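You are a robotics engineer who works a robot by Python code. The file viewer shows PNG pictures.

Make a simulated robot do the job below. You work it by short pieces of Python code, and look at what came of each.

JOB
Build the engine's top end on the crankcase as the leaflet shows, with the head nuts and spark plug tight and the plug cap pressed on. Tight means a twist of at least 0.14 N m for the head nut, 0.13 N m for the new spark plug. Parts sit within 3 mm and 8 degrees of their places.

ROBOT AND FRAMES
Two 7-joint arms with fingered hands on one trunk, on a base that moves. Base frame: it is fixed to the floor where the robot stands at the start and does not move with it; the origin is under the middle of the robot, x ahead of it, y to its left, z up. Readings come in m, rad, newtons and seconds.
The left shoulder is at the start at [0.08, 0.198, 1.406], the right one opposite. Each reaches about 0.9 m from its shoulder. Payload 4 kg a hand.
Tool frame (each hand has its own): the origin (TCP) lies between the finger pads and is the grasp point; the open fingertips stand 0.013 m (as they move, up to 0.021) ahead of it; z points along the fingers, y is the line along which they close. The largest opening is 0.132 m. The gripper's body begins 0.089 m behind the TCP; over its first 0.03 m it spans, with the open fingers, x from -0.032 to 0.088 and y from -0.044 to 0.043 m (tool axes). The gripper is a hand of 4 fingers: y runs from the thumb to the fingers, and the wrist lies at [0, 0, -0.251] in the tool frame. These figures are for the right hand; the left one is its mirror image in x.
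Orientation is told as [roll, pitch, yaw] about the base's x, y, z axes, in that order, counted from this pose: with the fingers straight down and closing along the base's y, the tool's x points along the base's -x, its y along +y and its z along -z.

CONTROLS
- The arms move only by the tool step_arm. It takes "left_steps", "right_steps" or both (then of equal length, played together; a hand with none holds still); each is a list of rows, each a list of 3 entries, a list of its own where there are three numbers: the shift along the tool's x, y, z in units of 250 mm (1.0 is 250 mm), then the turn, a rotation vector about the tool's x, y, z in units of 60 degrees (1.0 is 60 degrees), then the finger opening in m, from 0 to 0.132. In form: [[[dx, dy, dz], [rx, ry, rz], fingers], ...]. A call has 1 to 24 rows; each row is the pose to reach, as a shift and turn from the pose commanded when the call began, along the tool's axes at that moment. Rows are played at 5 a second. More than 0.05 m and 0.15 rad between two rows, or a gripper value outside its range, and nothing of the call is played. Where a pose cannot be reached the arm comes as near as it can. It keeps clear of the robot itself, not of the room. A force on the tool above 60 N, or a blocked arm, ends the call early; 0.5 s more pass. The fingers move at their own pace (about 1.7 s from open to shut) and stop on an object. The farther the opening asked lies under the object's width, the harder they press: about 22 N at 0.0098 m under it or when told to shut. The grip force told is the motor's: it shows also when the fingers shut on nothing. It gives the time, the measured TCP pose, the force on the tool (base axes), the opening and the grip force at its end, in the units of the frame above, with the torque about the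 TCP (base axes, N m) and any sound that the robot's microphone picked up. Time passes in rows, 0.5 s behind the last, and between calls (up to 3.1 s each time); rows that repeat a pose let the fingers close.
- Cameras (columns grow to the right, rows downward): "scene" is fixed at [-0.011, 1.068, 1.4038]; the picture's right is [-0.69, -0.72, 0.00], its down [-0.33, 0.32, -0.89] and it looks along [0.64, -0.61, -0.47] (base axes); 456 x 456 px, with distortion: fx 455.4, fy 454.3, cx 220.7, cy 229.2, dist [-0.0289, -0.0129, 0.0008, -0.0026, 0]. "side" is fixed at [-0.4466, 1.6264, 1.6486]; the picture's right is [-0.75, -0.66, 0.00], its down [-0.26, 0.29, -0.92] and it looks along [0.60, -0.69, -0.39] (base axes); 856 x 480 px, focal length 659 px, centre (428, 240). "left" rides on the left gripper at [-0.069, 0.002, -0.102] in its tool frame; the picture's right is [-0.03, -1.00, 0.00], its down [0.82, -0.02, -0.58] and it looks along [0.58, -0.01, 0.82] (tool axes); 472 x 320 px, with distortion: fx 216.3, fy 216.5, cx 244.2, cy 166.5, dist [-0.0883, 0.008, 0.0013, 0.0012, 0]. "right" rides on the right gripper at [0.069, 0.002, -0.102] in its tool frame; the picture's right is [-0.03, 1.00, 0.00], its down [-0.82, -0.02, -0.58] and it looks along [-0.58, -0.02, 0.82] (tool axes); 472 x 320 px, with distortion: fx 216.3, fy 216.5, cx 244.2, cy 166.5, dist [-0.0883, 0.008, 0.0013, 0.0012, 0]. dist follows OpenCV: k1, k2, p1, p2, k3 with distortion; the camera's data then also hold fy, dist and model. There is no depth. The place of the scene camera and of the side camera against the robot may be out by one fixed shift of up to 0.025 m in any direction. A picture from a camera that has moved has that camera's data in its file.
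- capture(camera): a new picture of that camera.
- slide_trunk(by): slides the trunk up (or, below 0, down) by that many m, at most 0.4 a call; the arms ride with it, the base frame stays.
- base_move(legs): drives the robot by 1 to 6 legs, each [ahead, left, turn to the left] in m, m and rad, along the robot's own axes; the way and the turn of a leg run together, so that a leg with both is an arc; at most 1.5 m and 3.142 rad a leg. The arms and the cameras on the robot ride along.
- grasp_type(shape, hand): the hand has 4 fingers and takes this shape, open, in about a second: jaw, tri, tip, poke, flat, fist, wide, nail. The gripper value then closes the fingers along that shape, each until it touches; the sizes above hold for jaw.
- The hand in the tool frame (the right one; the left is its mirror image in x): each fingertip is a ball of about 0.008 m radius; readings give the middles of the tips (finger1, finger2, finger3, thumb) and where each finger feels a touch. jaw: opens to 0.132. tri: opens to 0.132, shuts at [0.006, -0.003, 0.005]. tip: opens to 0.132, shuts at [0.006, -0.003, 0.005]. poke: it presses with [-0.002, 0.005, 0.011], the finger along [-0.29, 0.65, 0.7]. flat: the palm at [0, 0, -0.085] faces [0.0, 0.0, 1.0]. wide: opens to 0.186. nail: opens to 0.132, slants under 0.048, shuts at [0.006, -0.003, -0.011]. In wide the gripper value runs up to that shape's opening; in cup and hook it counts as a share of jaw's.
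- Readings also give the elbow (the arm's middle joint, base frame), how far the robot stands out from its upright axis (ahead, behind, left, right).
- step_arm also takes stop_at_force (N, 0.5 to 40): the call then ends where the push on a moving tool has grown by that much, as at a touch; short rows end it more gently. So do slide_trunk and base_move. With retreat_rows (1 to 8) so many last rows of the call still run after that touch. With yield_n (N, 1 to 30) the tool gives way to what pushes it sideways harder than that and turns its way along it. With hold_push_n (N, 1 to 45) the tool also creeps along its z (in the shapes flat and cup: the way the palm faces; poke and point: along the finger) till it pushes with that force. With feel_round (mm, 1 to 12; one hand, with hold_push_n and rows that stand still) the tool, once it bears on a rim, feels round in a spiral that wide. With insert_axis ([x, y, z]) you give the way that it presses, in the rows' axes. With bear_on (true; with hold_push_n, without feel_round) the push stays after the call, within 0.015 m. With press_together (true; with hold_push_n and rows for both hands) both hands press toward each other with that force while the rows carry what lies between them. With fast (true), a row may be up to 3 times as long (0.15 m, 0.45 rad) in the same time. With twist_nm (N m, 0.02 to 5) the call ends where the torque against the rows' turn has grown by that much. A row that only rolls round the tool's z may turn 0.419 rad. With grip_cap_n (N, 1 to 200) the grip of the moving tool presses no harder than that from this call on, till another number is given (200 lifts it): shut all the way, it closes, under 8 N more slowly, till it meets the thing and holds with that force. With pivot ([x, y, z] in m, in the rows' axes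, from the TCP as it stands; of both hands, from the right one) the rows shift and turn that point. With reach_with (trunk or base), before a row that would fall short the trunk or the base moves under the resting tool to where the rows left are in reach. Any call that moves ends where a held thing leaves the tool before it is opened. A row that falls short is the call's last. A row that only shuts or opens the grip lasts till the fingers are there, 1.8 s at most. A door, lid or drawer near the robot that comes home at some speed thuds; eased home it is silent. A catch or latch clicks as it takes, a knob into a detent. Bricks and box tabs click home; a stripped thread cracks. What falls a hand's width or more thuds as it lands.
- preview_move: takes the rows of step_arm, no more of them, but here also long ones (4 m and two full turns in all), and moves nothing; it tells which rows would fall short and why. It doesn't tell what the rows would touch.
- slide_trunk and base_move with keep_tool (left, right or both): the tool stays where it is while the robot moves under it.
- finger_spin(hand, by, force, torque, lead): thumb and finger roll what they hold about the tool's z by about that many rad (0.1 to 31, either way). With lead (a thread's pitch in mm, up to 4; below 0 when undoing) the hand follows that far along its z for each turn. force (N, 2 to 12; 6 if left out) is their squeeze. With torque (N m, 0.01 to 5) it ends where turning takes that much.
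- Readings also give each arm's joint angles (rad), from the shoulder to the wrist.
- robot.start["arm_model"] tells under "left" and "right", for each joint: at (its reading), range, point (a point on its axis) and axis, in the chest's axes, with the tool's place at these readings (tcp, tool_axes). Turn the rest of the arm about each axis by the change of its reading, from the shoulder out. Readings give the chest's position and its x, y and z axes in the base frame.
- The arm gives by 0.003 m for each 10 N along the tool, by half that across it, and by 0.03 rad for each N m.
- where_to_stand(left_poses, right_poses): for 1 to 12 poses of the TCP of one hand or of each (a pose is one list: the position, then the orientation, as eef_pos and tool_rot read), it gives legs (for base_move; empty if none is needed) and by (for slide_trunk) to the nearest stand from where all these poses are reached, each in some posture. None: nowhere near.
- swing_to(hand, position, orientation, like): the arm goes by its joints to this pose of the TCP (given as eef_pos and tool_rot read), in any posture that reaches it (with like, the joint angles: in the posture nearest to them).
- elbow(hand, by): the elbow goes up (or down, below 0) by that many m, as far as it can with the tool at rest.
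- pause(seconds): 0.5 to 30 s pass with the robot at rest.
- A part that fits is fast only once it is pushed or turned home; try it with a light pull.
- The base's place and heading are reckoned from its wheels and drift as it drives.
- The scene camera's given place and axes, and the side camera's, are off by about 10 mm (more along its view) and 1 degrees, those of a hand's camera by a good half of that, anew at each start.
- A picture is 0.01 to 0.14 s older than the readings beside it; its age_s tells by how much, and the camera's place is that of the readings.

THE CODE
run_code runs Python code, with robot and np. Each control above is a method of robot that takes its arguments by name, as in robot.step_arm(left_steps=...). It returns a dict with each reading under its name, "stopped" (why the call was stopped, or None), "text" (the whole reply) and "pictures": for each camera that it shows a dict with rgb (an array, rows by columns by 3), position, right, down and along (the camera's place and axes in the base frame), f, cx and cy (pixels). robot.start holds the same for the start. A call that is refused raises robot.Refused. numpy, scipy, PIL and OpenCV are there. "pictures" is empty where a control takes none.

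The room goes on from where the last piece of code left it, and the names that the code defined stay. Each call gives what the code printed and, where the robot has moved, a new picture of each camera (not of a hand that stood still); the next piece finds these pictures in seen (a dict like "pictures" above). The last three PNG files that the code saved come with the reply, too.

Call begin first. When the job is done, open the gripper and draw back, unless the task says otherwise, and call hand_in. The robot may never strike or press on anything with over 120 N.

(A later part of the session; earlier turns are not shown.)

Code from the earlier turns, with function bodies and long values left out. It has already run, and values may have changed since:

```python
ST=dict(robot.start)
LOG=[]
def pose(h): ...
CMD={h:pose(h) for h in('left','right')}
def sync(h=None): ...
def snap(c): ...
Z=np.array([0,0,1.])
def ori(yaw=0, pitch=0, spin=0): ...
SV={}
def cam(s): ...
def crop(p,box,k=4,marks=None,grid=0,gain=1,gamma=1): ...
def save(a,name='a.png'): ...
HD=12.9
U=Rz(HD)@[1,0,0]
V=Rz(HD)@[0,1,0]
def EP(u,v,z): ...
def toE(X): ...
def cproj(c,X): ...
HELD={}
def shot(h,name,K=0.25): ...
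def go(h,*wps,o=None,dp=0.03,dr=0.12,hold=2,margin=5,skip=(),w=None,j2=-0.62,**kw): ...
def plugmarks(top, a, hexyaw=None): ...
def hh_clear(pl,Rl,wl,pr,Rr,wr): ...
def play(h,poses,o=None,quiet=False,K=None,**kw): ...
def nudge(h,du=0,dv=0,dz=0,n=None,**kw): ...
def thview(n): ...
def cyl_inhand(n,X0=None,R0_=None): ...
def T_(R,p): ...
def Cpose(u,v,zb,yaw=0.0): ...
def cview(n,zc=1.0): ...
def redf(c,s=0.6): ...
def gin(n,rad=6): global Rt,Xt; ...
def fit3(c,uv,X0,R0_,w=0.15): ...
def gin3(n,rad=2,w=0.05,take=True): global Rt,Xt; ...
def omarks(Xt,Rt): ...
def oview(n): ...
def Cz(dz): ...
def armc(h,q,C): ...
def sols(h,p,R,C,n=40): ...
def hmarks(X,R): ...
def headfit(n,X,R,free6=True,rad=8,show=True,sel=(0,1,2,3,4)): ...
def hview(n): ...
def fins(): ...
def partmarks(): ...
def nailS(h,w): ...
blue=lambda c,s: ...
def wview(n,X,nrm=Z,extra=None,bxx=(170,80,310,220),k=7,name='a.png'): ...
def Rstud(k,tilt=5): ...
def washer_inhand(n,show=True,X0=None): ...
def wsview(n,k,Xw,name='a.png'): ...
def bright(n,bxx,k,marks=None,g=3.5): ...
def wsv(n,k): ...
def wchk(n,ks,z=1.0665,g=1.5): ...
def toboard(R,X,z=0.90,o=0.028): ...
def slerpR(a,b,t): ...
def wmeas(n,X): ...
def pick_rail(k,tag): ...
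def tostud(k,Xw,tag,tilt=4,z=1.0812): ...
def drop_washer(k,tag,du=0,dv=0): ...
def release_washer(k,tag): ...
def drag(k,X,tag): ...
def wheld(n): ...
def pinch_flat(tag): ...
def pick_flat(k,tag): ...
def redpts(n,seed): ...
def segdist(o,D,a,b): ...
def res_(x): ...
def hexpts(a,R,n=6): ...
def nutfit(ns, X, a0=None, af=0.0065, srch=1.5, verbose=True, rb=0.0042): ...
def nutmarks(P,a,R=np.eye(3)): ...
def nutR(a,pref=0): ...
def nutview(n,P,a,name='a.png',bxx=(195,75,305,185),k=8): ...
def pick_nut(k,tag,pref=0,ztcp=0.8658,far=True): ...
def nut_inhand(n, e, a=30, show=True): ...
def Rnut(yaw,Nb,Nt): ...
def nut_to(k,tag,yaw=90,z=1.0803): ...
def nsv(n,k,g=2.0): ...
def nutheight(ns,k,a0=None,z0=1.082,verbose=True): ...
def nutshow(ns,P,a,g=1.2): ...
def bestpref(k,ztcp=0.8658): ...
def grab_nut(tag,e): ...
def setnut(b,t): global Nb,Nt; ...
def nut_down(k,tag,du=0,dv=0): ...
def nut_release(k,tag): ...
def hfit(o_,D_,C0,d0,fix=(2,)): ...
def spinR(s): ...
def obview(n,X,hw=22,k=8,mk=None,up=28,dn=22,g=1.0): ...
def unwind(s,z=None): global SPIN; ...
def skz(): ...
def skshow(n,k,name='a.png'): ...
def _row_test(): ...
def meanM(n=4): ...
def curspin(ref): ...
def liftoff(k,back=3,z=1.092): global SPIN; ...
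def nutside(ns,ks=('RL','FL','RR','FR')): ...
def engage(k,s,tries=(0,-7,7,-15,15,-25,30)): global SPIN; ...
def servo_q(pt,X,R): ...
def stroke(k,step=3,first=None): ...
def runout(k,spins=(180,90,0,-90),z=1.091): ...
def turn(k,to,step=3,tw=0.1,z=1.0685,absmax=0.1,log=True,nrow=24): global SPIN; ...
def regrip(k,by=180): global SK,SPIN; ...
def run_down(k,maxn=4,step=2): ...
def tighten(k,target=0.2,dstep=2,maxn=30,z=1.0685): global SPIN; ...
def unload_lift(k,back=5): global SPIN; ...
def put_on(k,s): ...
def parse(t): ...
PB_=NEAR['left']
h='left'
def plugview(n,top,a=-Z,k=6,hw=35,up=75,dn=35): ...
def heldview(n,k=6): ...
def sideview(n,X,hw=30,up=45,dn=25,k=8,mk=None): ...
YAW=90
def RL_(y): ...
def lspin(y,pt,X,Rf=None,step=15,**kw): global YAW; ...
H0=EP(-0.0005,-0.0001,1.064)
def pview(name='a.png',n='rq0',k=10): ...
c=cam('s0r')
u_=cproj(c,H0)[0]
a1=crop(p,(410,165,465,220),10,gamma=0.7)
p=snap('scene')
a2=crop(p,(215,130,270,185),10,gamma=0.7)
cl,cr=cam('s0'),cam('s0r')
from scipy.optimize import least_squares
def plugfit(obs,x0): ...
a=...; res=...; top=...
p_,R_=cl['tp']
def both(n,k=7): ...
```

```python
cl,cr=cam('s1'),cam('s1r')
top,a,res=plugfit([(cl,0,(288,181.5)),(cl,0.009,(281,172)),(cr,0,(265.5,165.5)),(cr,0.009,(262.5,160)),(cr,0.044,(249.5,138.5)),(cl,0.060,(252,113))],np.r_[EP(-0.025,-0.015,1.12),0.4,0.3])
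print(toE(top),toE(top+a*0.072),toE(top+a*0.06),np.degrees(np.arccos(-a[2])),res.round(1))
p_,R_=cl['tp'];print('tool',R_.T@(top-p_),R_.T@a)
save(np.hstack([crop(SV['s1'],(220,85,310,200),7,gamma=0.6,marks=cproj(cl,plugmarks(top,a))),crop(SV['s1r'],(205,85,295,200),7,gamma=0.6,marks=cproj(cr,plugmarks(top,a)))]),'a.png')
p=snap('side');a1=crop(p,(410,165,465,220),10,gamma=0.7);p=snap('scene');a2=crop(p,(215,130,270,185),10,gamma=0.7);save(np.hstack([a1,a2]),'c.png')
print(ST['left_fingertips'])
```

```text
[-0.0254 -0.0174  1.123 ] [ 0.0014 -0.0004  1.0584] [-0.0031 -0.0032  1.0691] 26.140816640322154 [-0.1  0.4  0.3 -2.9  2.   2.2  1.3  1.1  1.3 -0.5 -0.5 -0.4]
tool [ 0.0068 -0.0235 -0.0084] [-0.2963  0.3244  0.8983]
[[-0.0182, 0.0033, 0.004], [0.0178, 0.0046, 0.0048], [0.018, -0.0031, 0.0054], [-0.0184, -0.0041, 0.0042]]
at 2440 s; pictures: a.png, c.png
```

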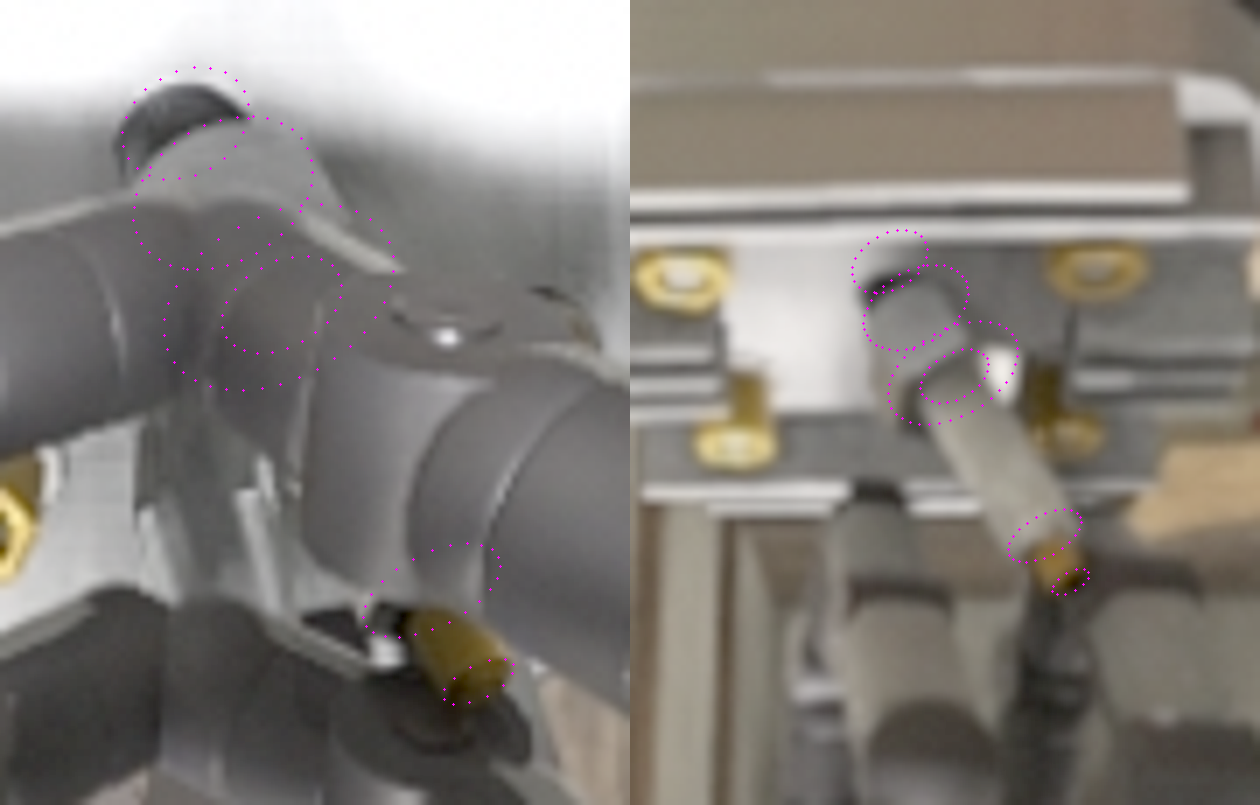

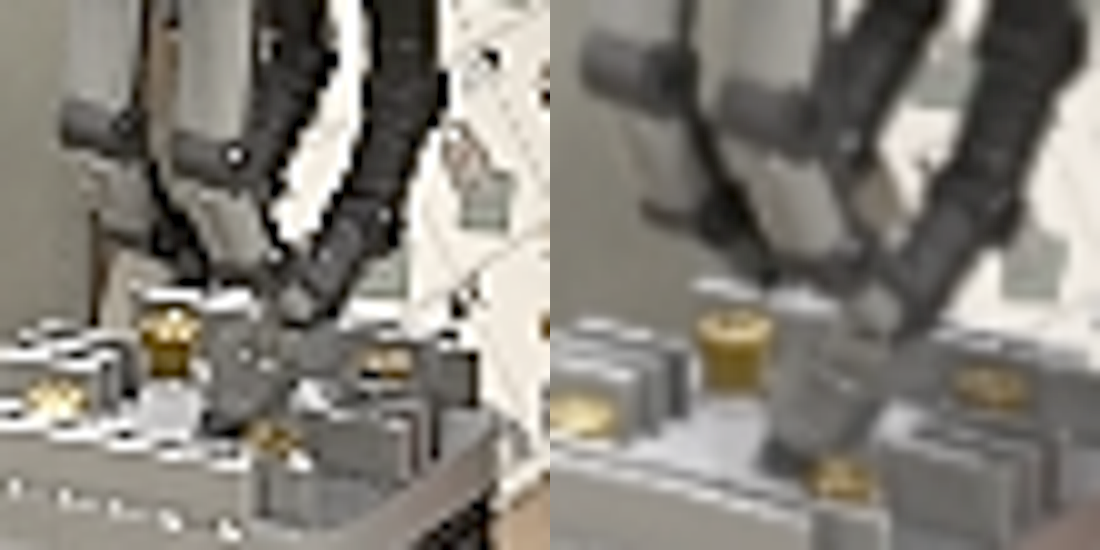

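```python
sync('left');r=nudge(h,du=-0.004,dv=0.001,n=8,stop_at_force=1.5);robot.pause(seconds=1.0);both('s2')
```

```text
L t=2442.7 p=[0.5722 0.4227 1.1146] rpy=[ 0.  -0.1 -2.2] F=[-0.01, 0.22, 0.07] M=[0.03, 0.02, -0.01] w=0.0 g=12.2 dcmd=[0.1 0.4 0.2] q=[-0.41  0.3   1.45  0.11  0.88 -2.36  2.63] cz=1.4079 | stops so far: 3, the hardest at 73 N
at 2444 s; pictures: scene, left, side, a.png
```

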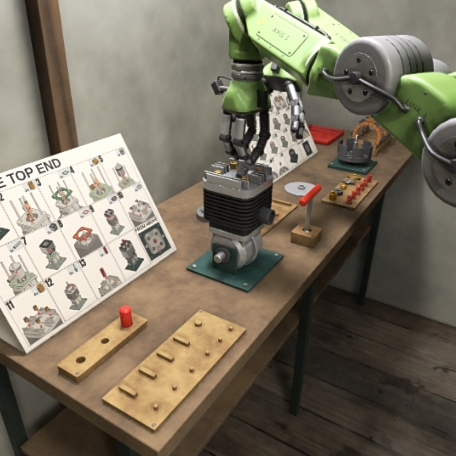

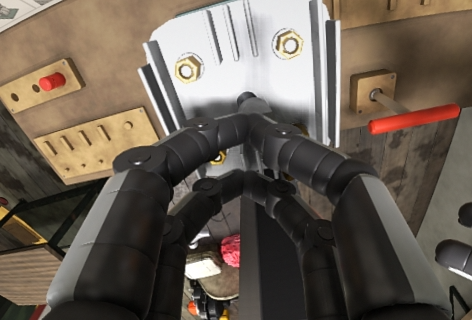

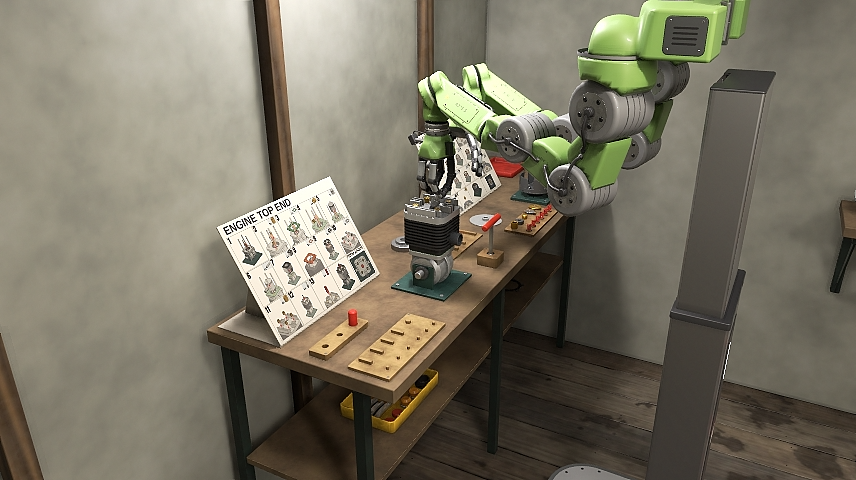

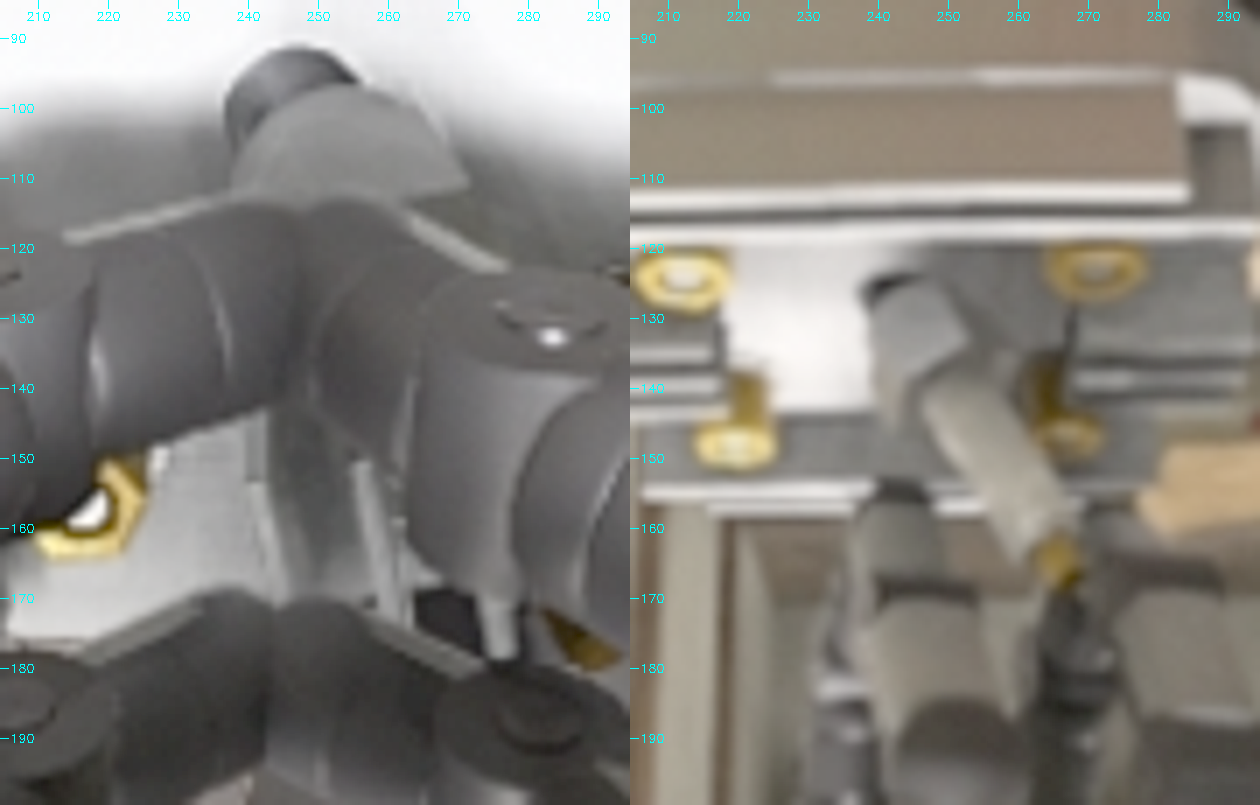

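```python
sync('left');p0,R0_=CMD['left'];d=-a*0.035+R0_[:,1]*0.004
ps=[(p0+d*(i+1)/12,R0_) for i in range(12)]+[(p0+d+Z*0.004*(i+1),R0_) for i in range(4)]
r=play(h,ps+ps[-1:]*2,stop_at_force=1.5)
play(h,[CMD[h]]*5,o=0.04,quiet=True);both('s3')
```

```text
L t=2449.6 p=[0.5615 0.4169 1.1613] rpy=[-0.1 -0.3 -2.1] F=[-0.37, -0.02, 0.4] M=[0.0, 0.02, 0.04] w=0.0 g=11.6 dcmd=[-0.   1.2 -0.7] q=[-0.43  0.35  1.56  0.02  0.98 -2.49  2.74] cz=1.4079 | stops so far: 3, the hardest at 73 N
at 2452 s; pictures: scene, left, side, a.png
```

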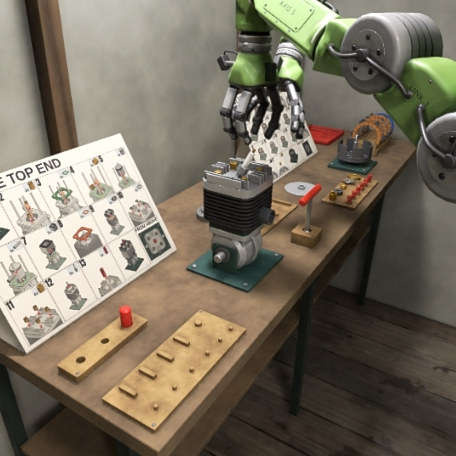

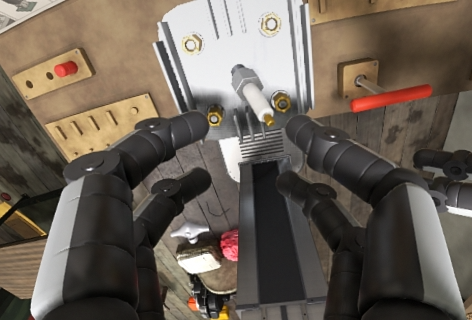

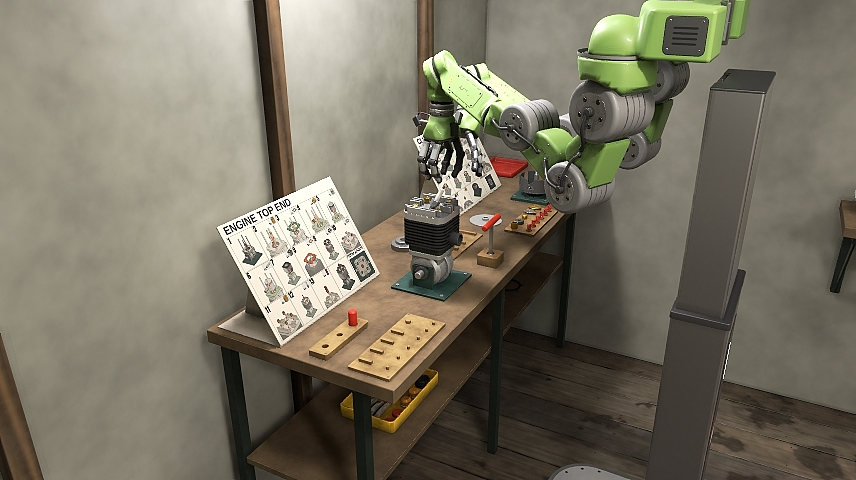

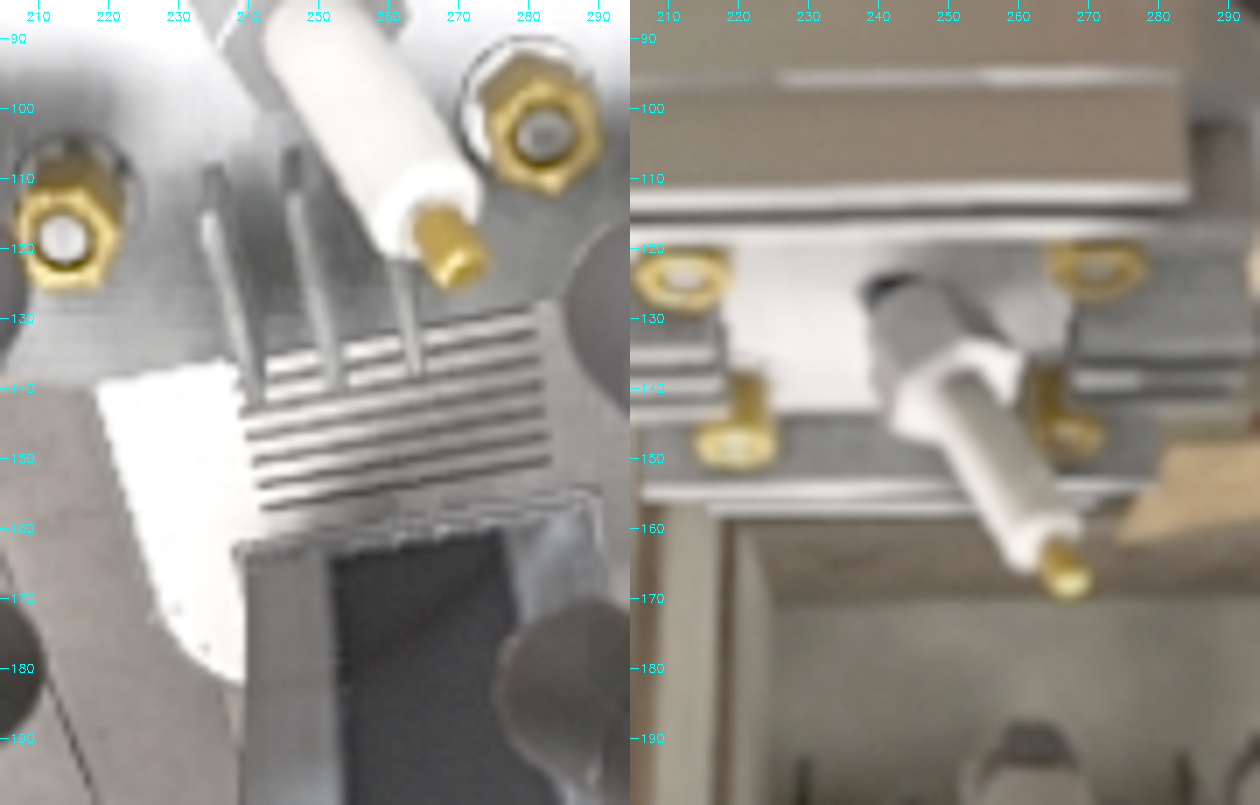

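```python
Xc=EP(-0.01,-0.007,1.155);ims=[]
print([hh_clear(EP(-0.03,-0.02,1.103)-RL_(-146)@PB_,RL_(-146),0.01,*pose('right'),0.132)],[hh_clear(Xc-RL_(y)@PB_,RL_(y),0.04,*pose('right'),0.132) for y in range(165,-160,-30)])
go('left',(Xc-RL_(YAW)@PB_,RL_(YAW)),quiet=True)
for y in(34,-56,-146):
    lspin(y,PB_,Xc,step=8);shot('left',f't{y}');shot('left',f't{y}');c=cam(f't{y}');u_=cproj(c,top+a*0.035)[0]
    ims.append(crop(SV[f't{y}'],(u_[0]-35,u_[1]-45,u_[0]+35,u_[1]+45),6,grid=10,marks=cproj(c,plugmarks(top,a))))
save(np.hstack(ims),'a.png');print(ST['left_joint angles'])
```

```text
[24.4] [52.7, 59.9, 66.6, 66.4, 66.2, 55.5, 56.9, 50.4, 40.2, 51.5, 56.9]
[-0.454, 0.344, 1.272, 0.393, 1.134, -2.677, -2.512]
at 2462 s; pictures: scene, left, side, a.png
```

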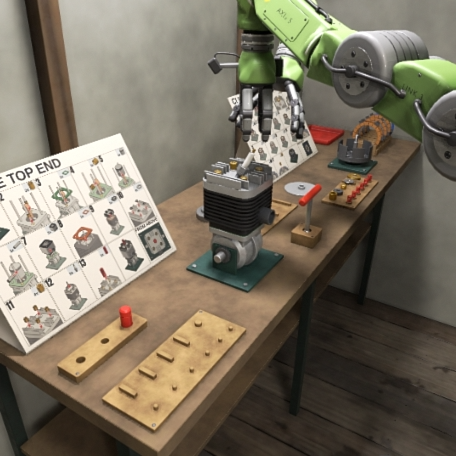

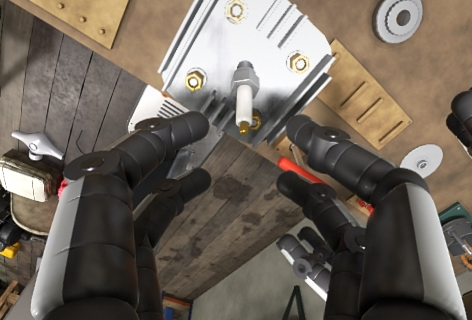

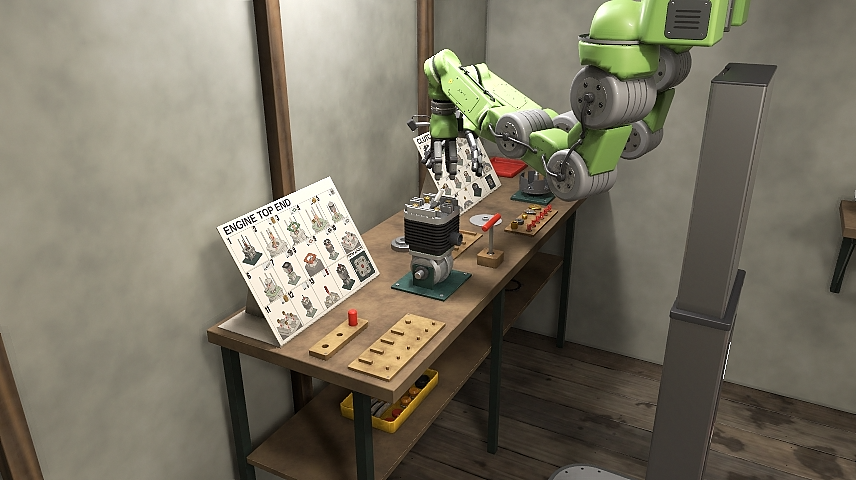

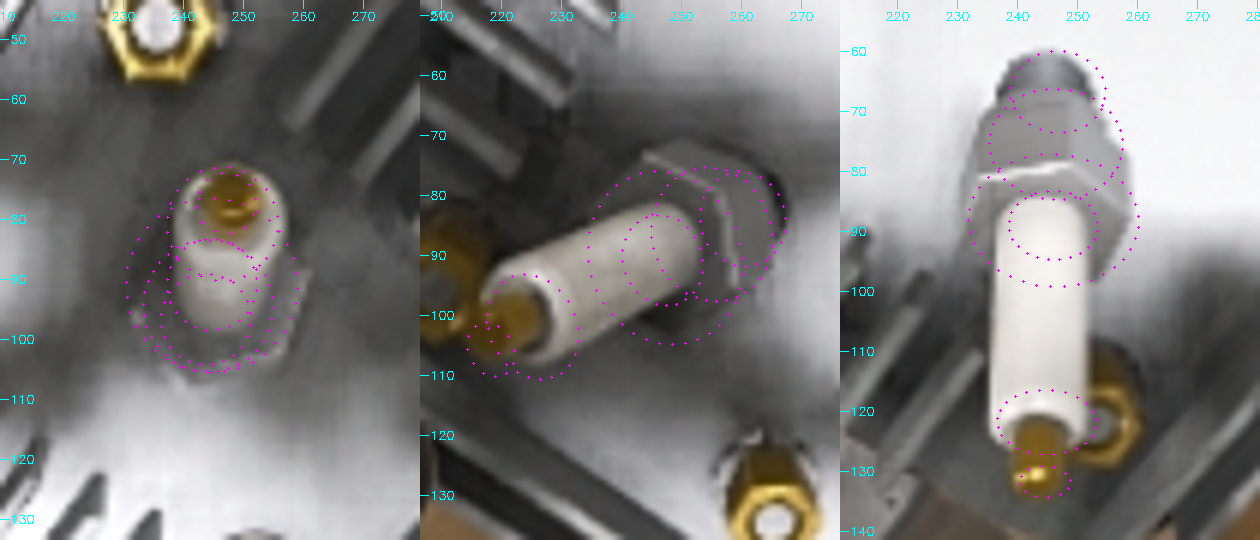

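```python
go('right',(EP(0,-0.135,1.15),ori(90,35,0)),quiet=True)
AZ=214.0;dA=U*np.cos(np.radians(AZ))+V*np.sin(np.radians(AZ));Rv=RL_(-146);yoff=Rv[:,1]*0.0008
def Xrho(rho,z=1.103): return np.r_[H0[:2],z]+dA*rho+yoff
print(hh_clear(Xrho(0.048)-Rv@PB_,Rv,0.01,*pose('right'),0.132))
go('left',(Xrho(0.048,1.15)-Rv@PB_,Rv),o=0.006,quiet=True,hold=5)
go('left',(Xrho(0.048)-Rv@PB_,Rv),dp=0.006,quiet=True,stop_at_force=2)
servo_q(PB_,Xrho(0.038),Rv)
def both(n,k=7):
    shot('left',n,K=0);shot('right',n+'r',K=0);u_=cproj(cam(n+'r'),H0)[0]
    a1=crop(SV[n],(200,55,290,170),k,gamma=0.7,grid=10);a2=crop(SV[n+'r'],(u_[0]-45,u_[1]-30,u_[0]+45,u_[1]+85),k,gamma=0.7)[::-1,::-1]
    save(np.hstack([a1,a2]),'a.png')
both('s4');print(ST['left_fingertips'])
```

```text
28.7
[[-0.0173, 0.0113, 0.0057], [0.0176, 0.0112, 0.0048], [0.0179, -0.0111, 0.0051], [-0.0179, -0.0111, 0.0044]]
at 2470 s; pictures: scene, right, left, side, a.png
```

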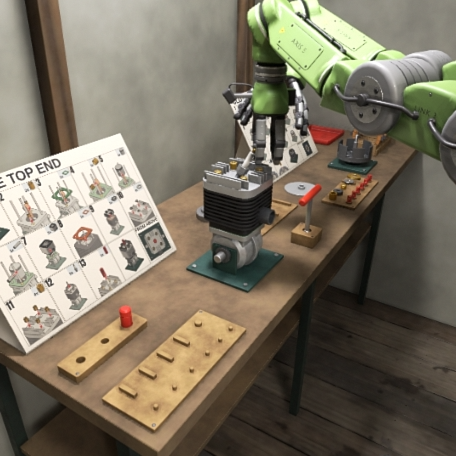

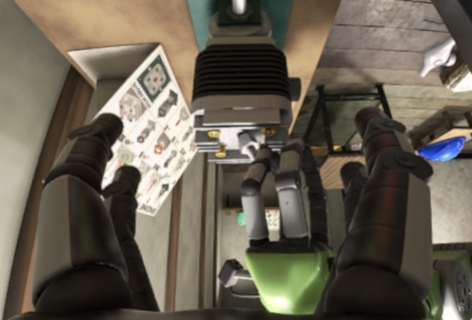

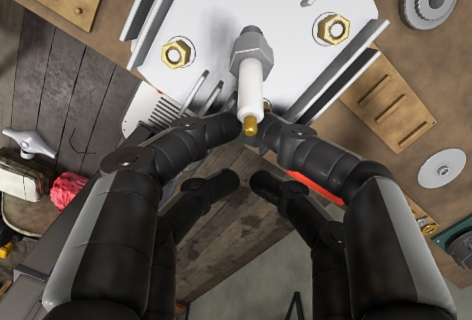

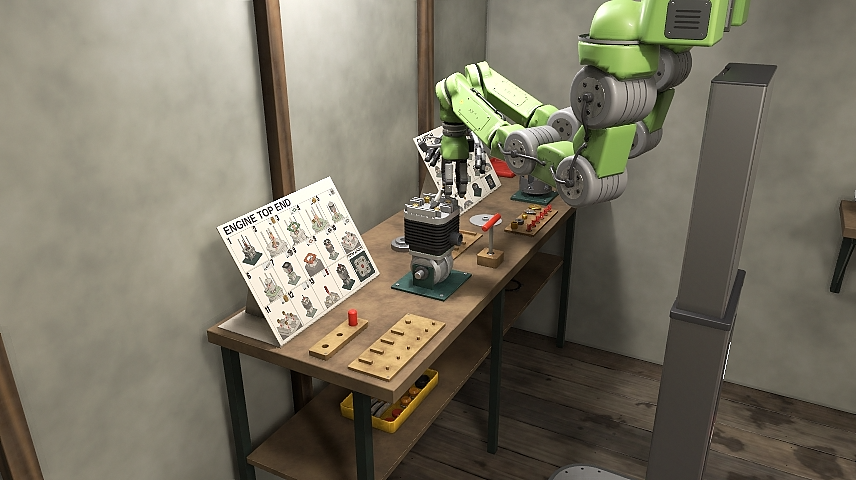

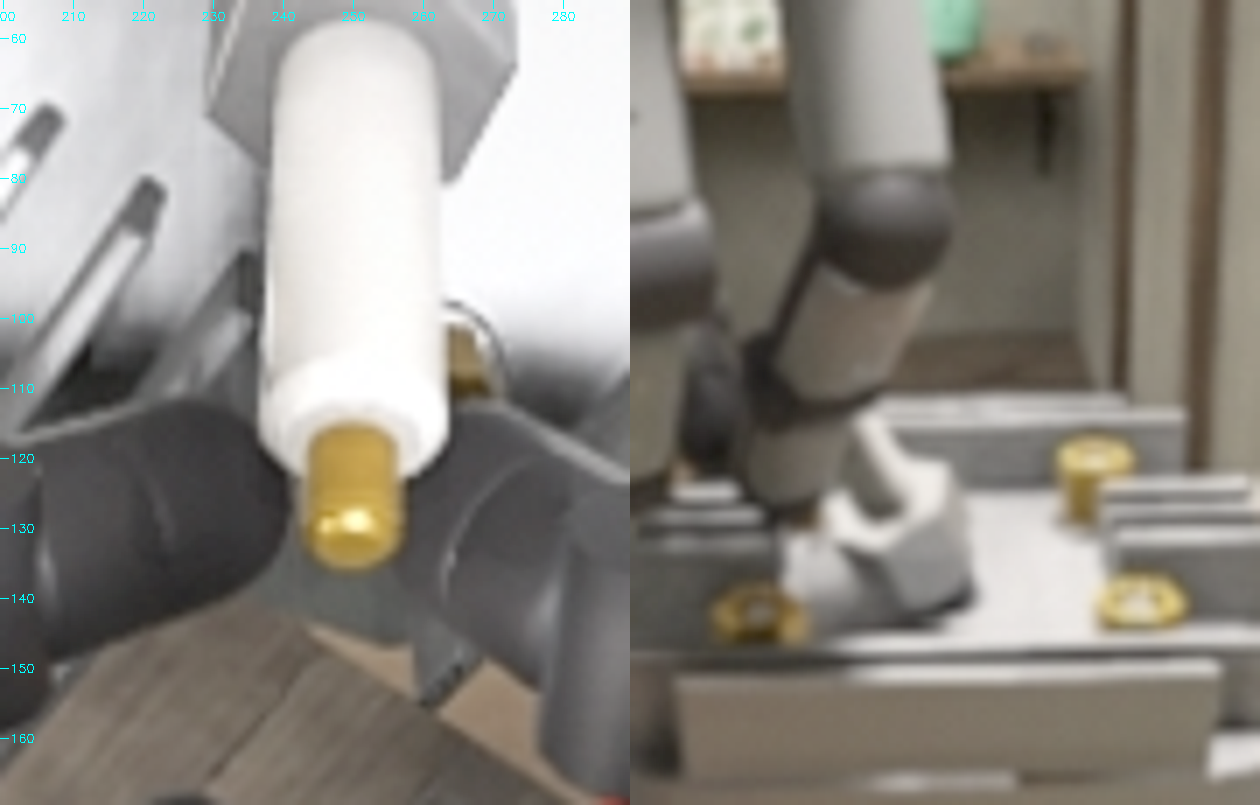

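```python
yoff=-Rv[:,1]*0.0003
ps=[(Xrho(r_)-Rv@PB_,Rv) for r_ in np.linspace(0.037,0.020,20)]
r=play(h,ps+ps[-1:]*2,stop_at_force=2);both('s5')
```

```text
L t=2474.6 p=[0.5621 0.3938 1.1074] rpy=[ 0.1 -0.3 46.6] F=[0.1, 0.08, 0.48] M=[-0.01, -0.04, 0.01] w=0.0064 g=0.1 dcmd=[-1.2  0.2 -0.8] q=[-0.48  0.25  1.2   0.48  0.98 -2.51 -2.63] cz=1.4328 | stops so far: 3, the hardest at 73 N
at 2475 s; pictures: scene, left, side, a.png
```

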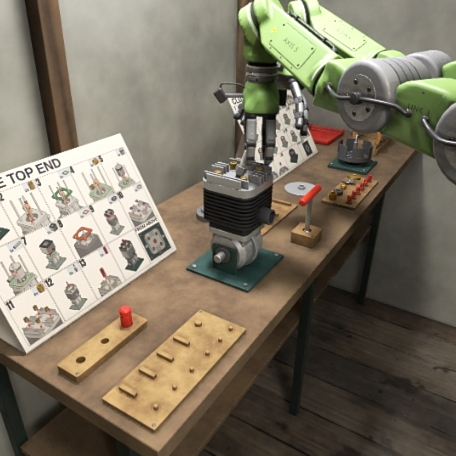

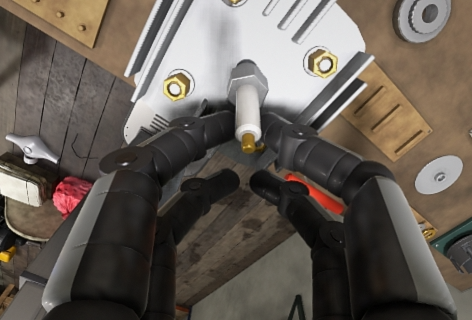

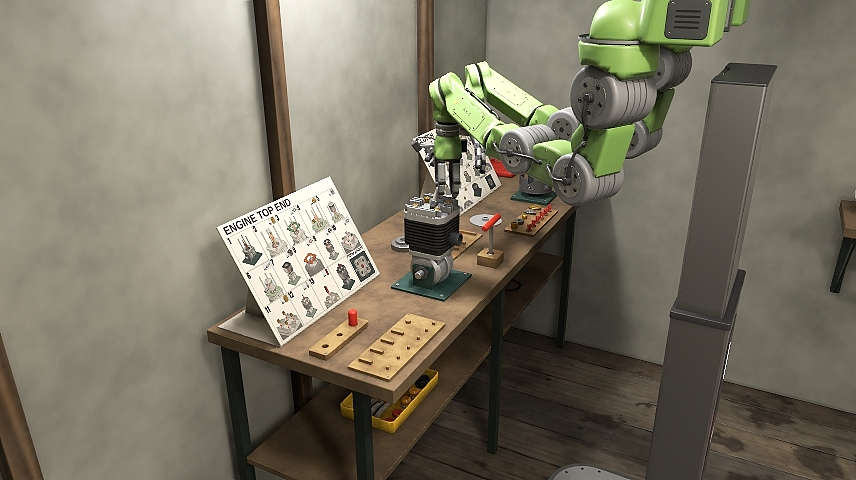

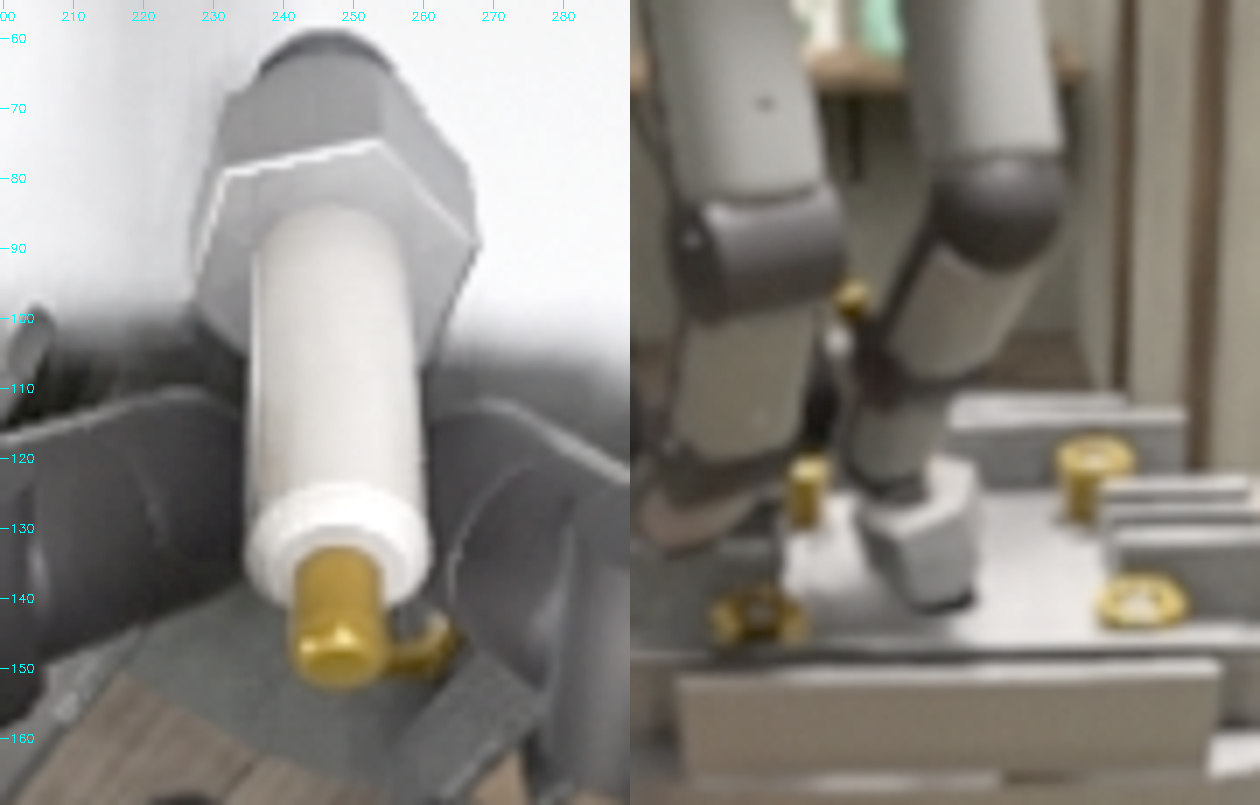

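```python
ps=[(Xrho(r_)-Rv@PB_,Rv) for r_ in np.linspace(0.0195,0.013,14)]
r=play(h,ps+ps[-1:]*2,stop_at_force=2);both('s6')
```

```text
L t=2478.0 p=[0.5696 0.3985 1.1085] rpy=[ 0.1 -0.3 46.6] F=[-0.09, -0.04, 0.17] M=[0.02, 0.0, 0.05] w=0.0064 g=0.0 dcmd=[ 1.5 -0.3  0.3] q=[-0.46  0.27  1.18  0.48  0.98 -2.5  -2.65] cz=1.4328 | stops so far: 3, the hardest at 73 N
at 2478 s; pictures: scene, left, side, a.png
```

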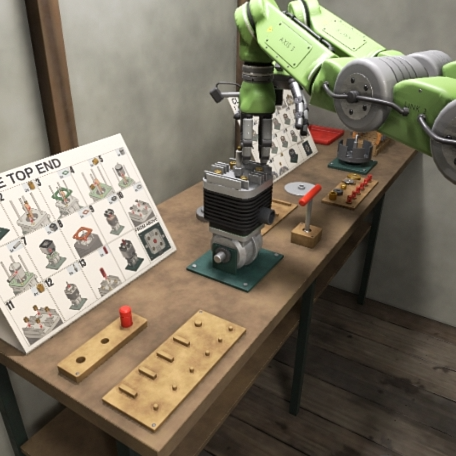

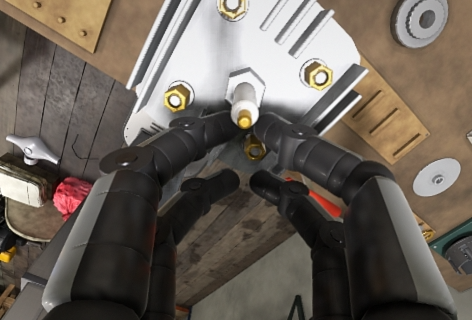

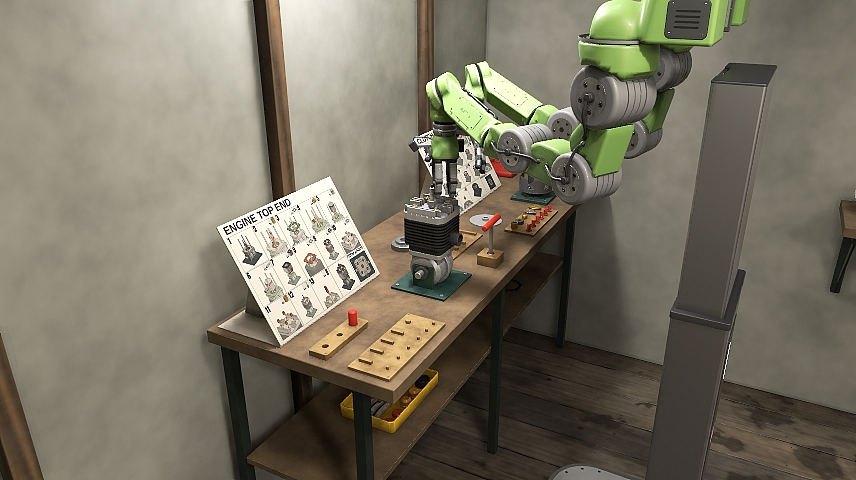

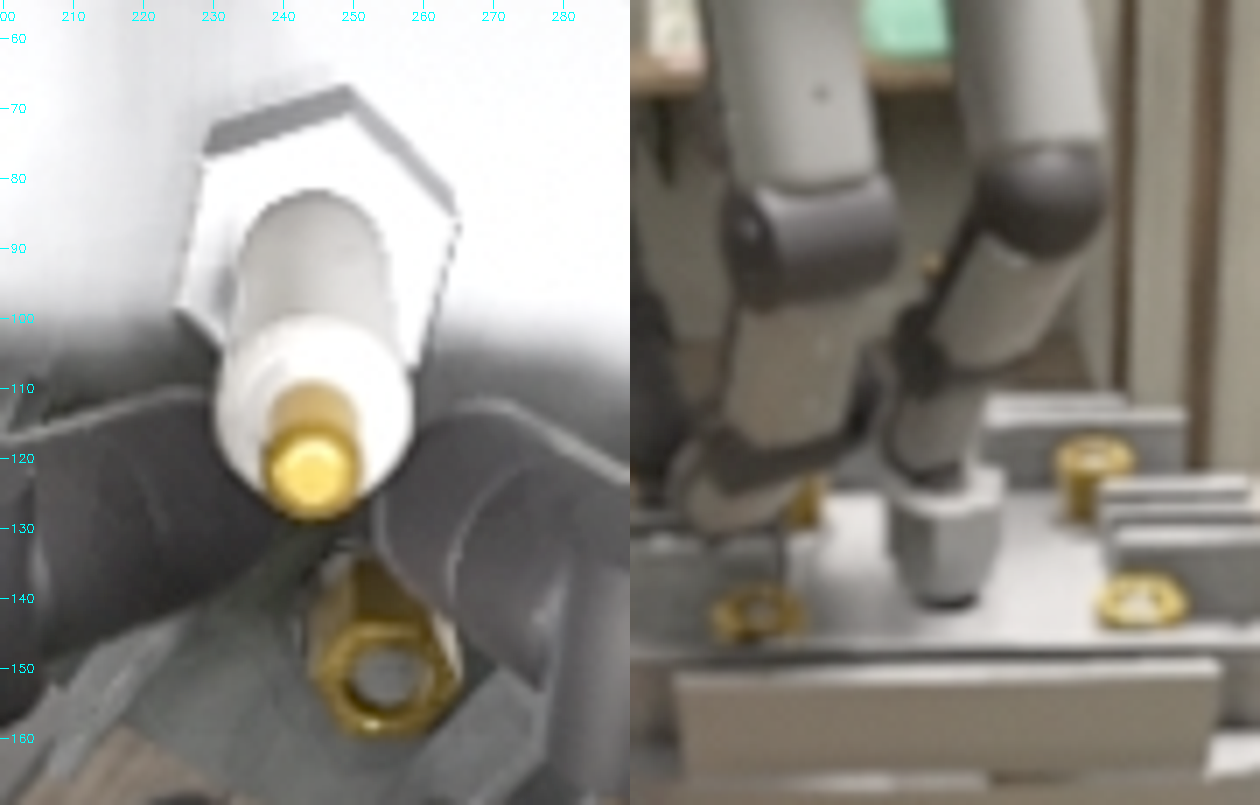

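```python
ps=[(Xrho(r_)-Rv@PB_,Rv) for r_ in np.linspace(0.014,0.025,8)]
r=play(h,ps+ps[-1:]*2,stop_at_force=2,quiet=True)
play(h,[CMD[h]]*3,o=0.04,quiet=True)
go('left',(Xrho(0.025,1.15)-Rv@PB_,Rv),(np.r_[H0[:2],1.15]-Rv@PB_,Rv),quiet=True)
Xc=np.r_[H0[:2],1.15];ims=[];PT=np.r_[H0[:2],1.129]
for y in(-146,-40,60,165):
    lspin(y,PB_,Xc,step=8);shot('left',f't{y}');shot('left',f't{y}');c=cam(f't{y}');u_=cproj(c,PT-Z*0.02)[0]
    ims.append(crop(SV[f't{y}'],(u_[0]-22,u_[1]-35,u_[0]+22,u_[1]+30),7,grid=10,marks=cproj(c,plugmarks(PT,-Z))))
save(np.hstack(ims),'a.png')
shot('right','r7');save(sideview('r7',EP(0,0,1.064),up=65,dn=14,hw=32,k=9,mk=plugmarks(PT,-Z)),'b.png')
```

```text
at 2495 s; pictures: scene, left, side, a.png, b.png
```

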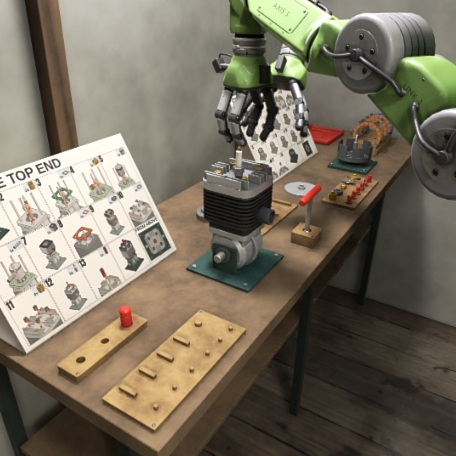

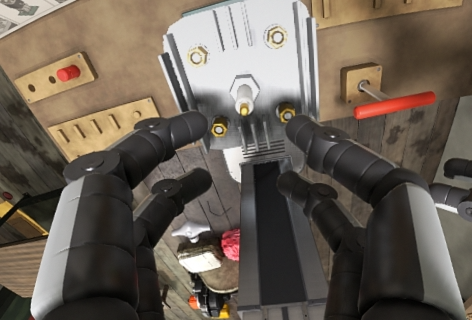

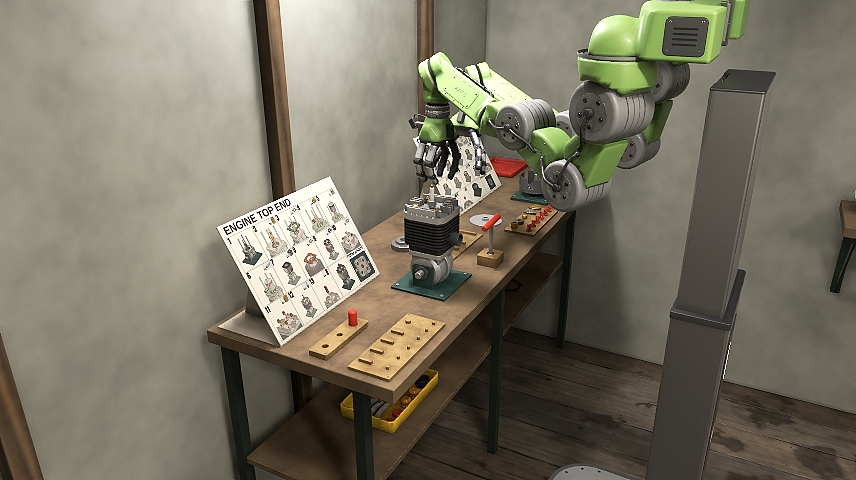

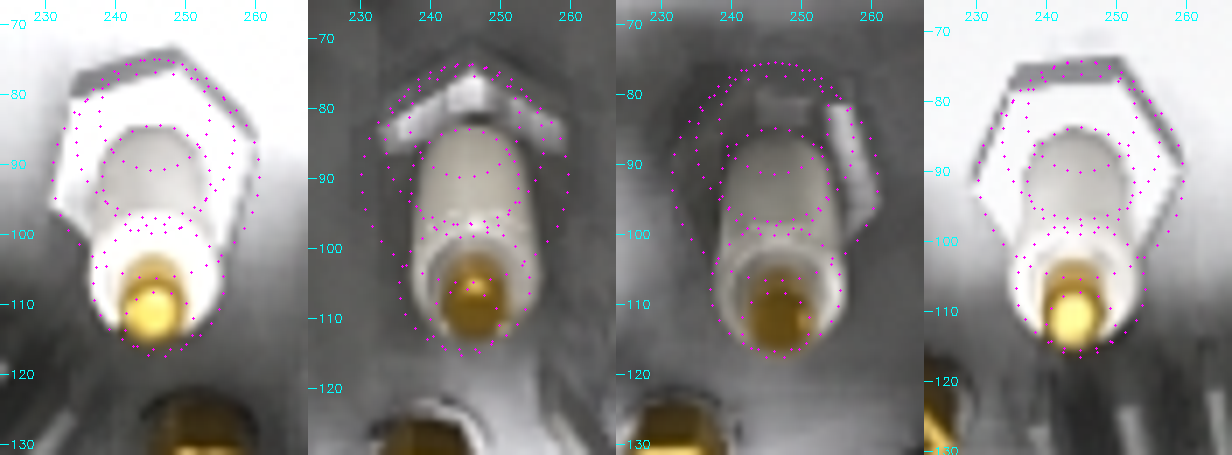

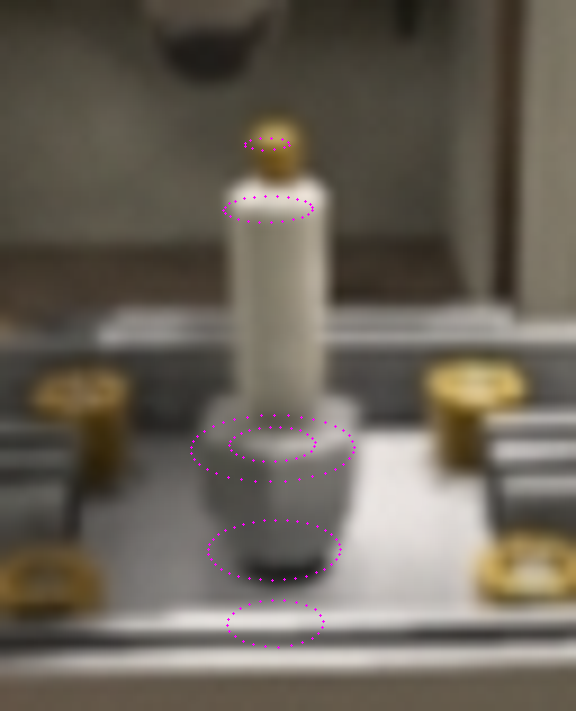

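```python
PX=H0[:2].copy();PZ=1.104
def hexcrop(n,k=5): return crop(SV[n],(210,75,285,165),k,gamma=0.75)
def lcur(ref):
    R=pose('left')[1];a_=np.degrees(np.arctan2(R[1,0],R[0,0]))-HD;return a_+360*round((ref-a_)/360)
def pturn(to,step=5,tw=0.08,Rf=None,pt=None,lead=0.00125):
    global YAW,PZ
    Rf=Rf or RL_;pt=PB_ if pt is None else pt
    ys=np.maximum(YAW-step*np.arange(1,23),to);ys=ys[:np.argmax(ys<=to)+1] if ys[-1]<=to else ys
    ps=[(np.r_[PX,PZ-lead*(YAW-y)/360]-Rf(y)@pt,Rf(y)) for y in ys]
    r=play('left',ps+ps[-1:],quiet=True,twist_nm=tw,K=0.3);y0=YAW
    YAW=lcur(YAW-40) if r['stopped'] else ys[-1];PZ-=lead*(y0-YAW)/360
    p_,R_=pose('left');t=r.get('left_touch')
    print(round(YAW,1),'M',r['left_wrist_torque'],'F',r['left_force'],'g',r['left_grip_force'],'err',((toE(p_+R_@pt)-toE(np.r_[PX,PZ]))*1000).round(1),'touch',t and [t[0],t[3]],[kk+':'+str(r[kk]) for kk in r if 'sound' in kk or 'heard' in kk or 'micro' in kk])
    return r
R=RL_(YAW);play(h,[CMD[h]]*2,o=0.03,quiet=True)
go('left',(np.r_[PX,1.112]-R@PB_,R),dp=0.008,quiet=True,stop_at_force=3);servo_q(PB_,np.r_[PX,PZ],R);shot(h,'g0')
r=play(h,[CMD[h]]*7,o=0.0,grip_cap_n=10);shot(h,'g1',K=0)
r=pturn(105,step=4);shot(h,'g2',K=0)
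save(np.hstack([hexcrop(n) for n in('g0','g1','g2')]),'a.png')
```

```text
L t=2501.5 p=[0.5702 0.4212 1.1084] rpy=[ 0.   0.  -2.2] F=[-0.13, -0.06, 0.12] M=[0.03, 0.05, 0.05] w=0.0047 g=9.5 dcmd=[-0.4 -0.4 -0.9] q=[-0.41  0.3   1.45  0.11  0.88 -2.35  2.62] cz=1.4069 | left_touch: [[-0.0188, 0.0063, 0.0058], None, None, [-0.0191, -0.0048, 0.0055]] | stops so far: 3, the hardest at 73 N
105 M [0.03, 0.0, 0.02] F [-1.8, -0.9, 0.1] g 10.0 err [-0.3  0.9 -1. ] touch [[-0.0183, 0.0068, 0.0051], [-0.0191, -0.006, 0.0057]] []
at 2505 s; pictures: scene, left, side, a.png
```

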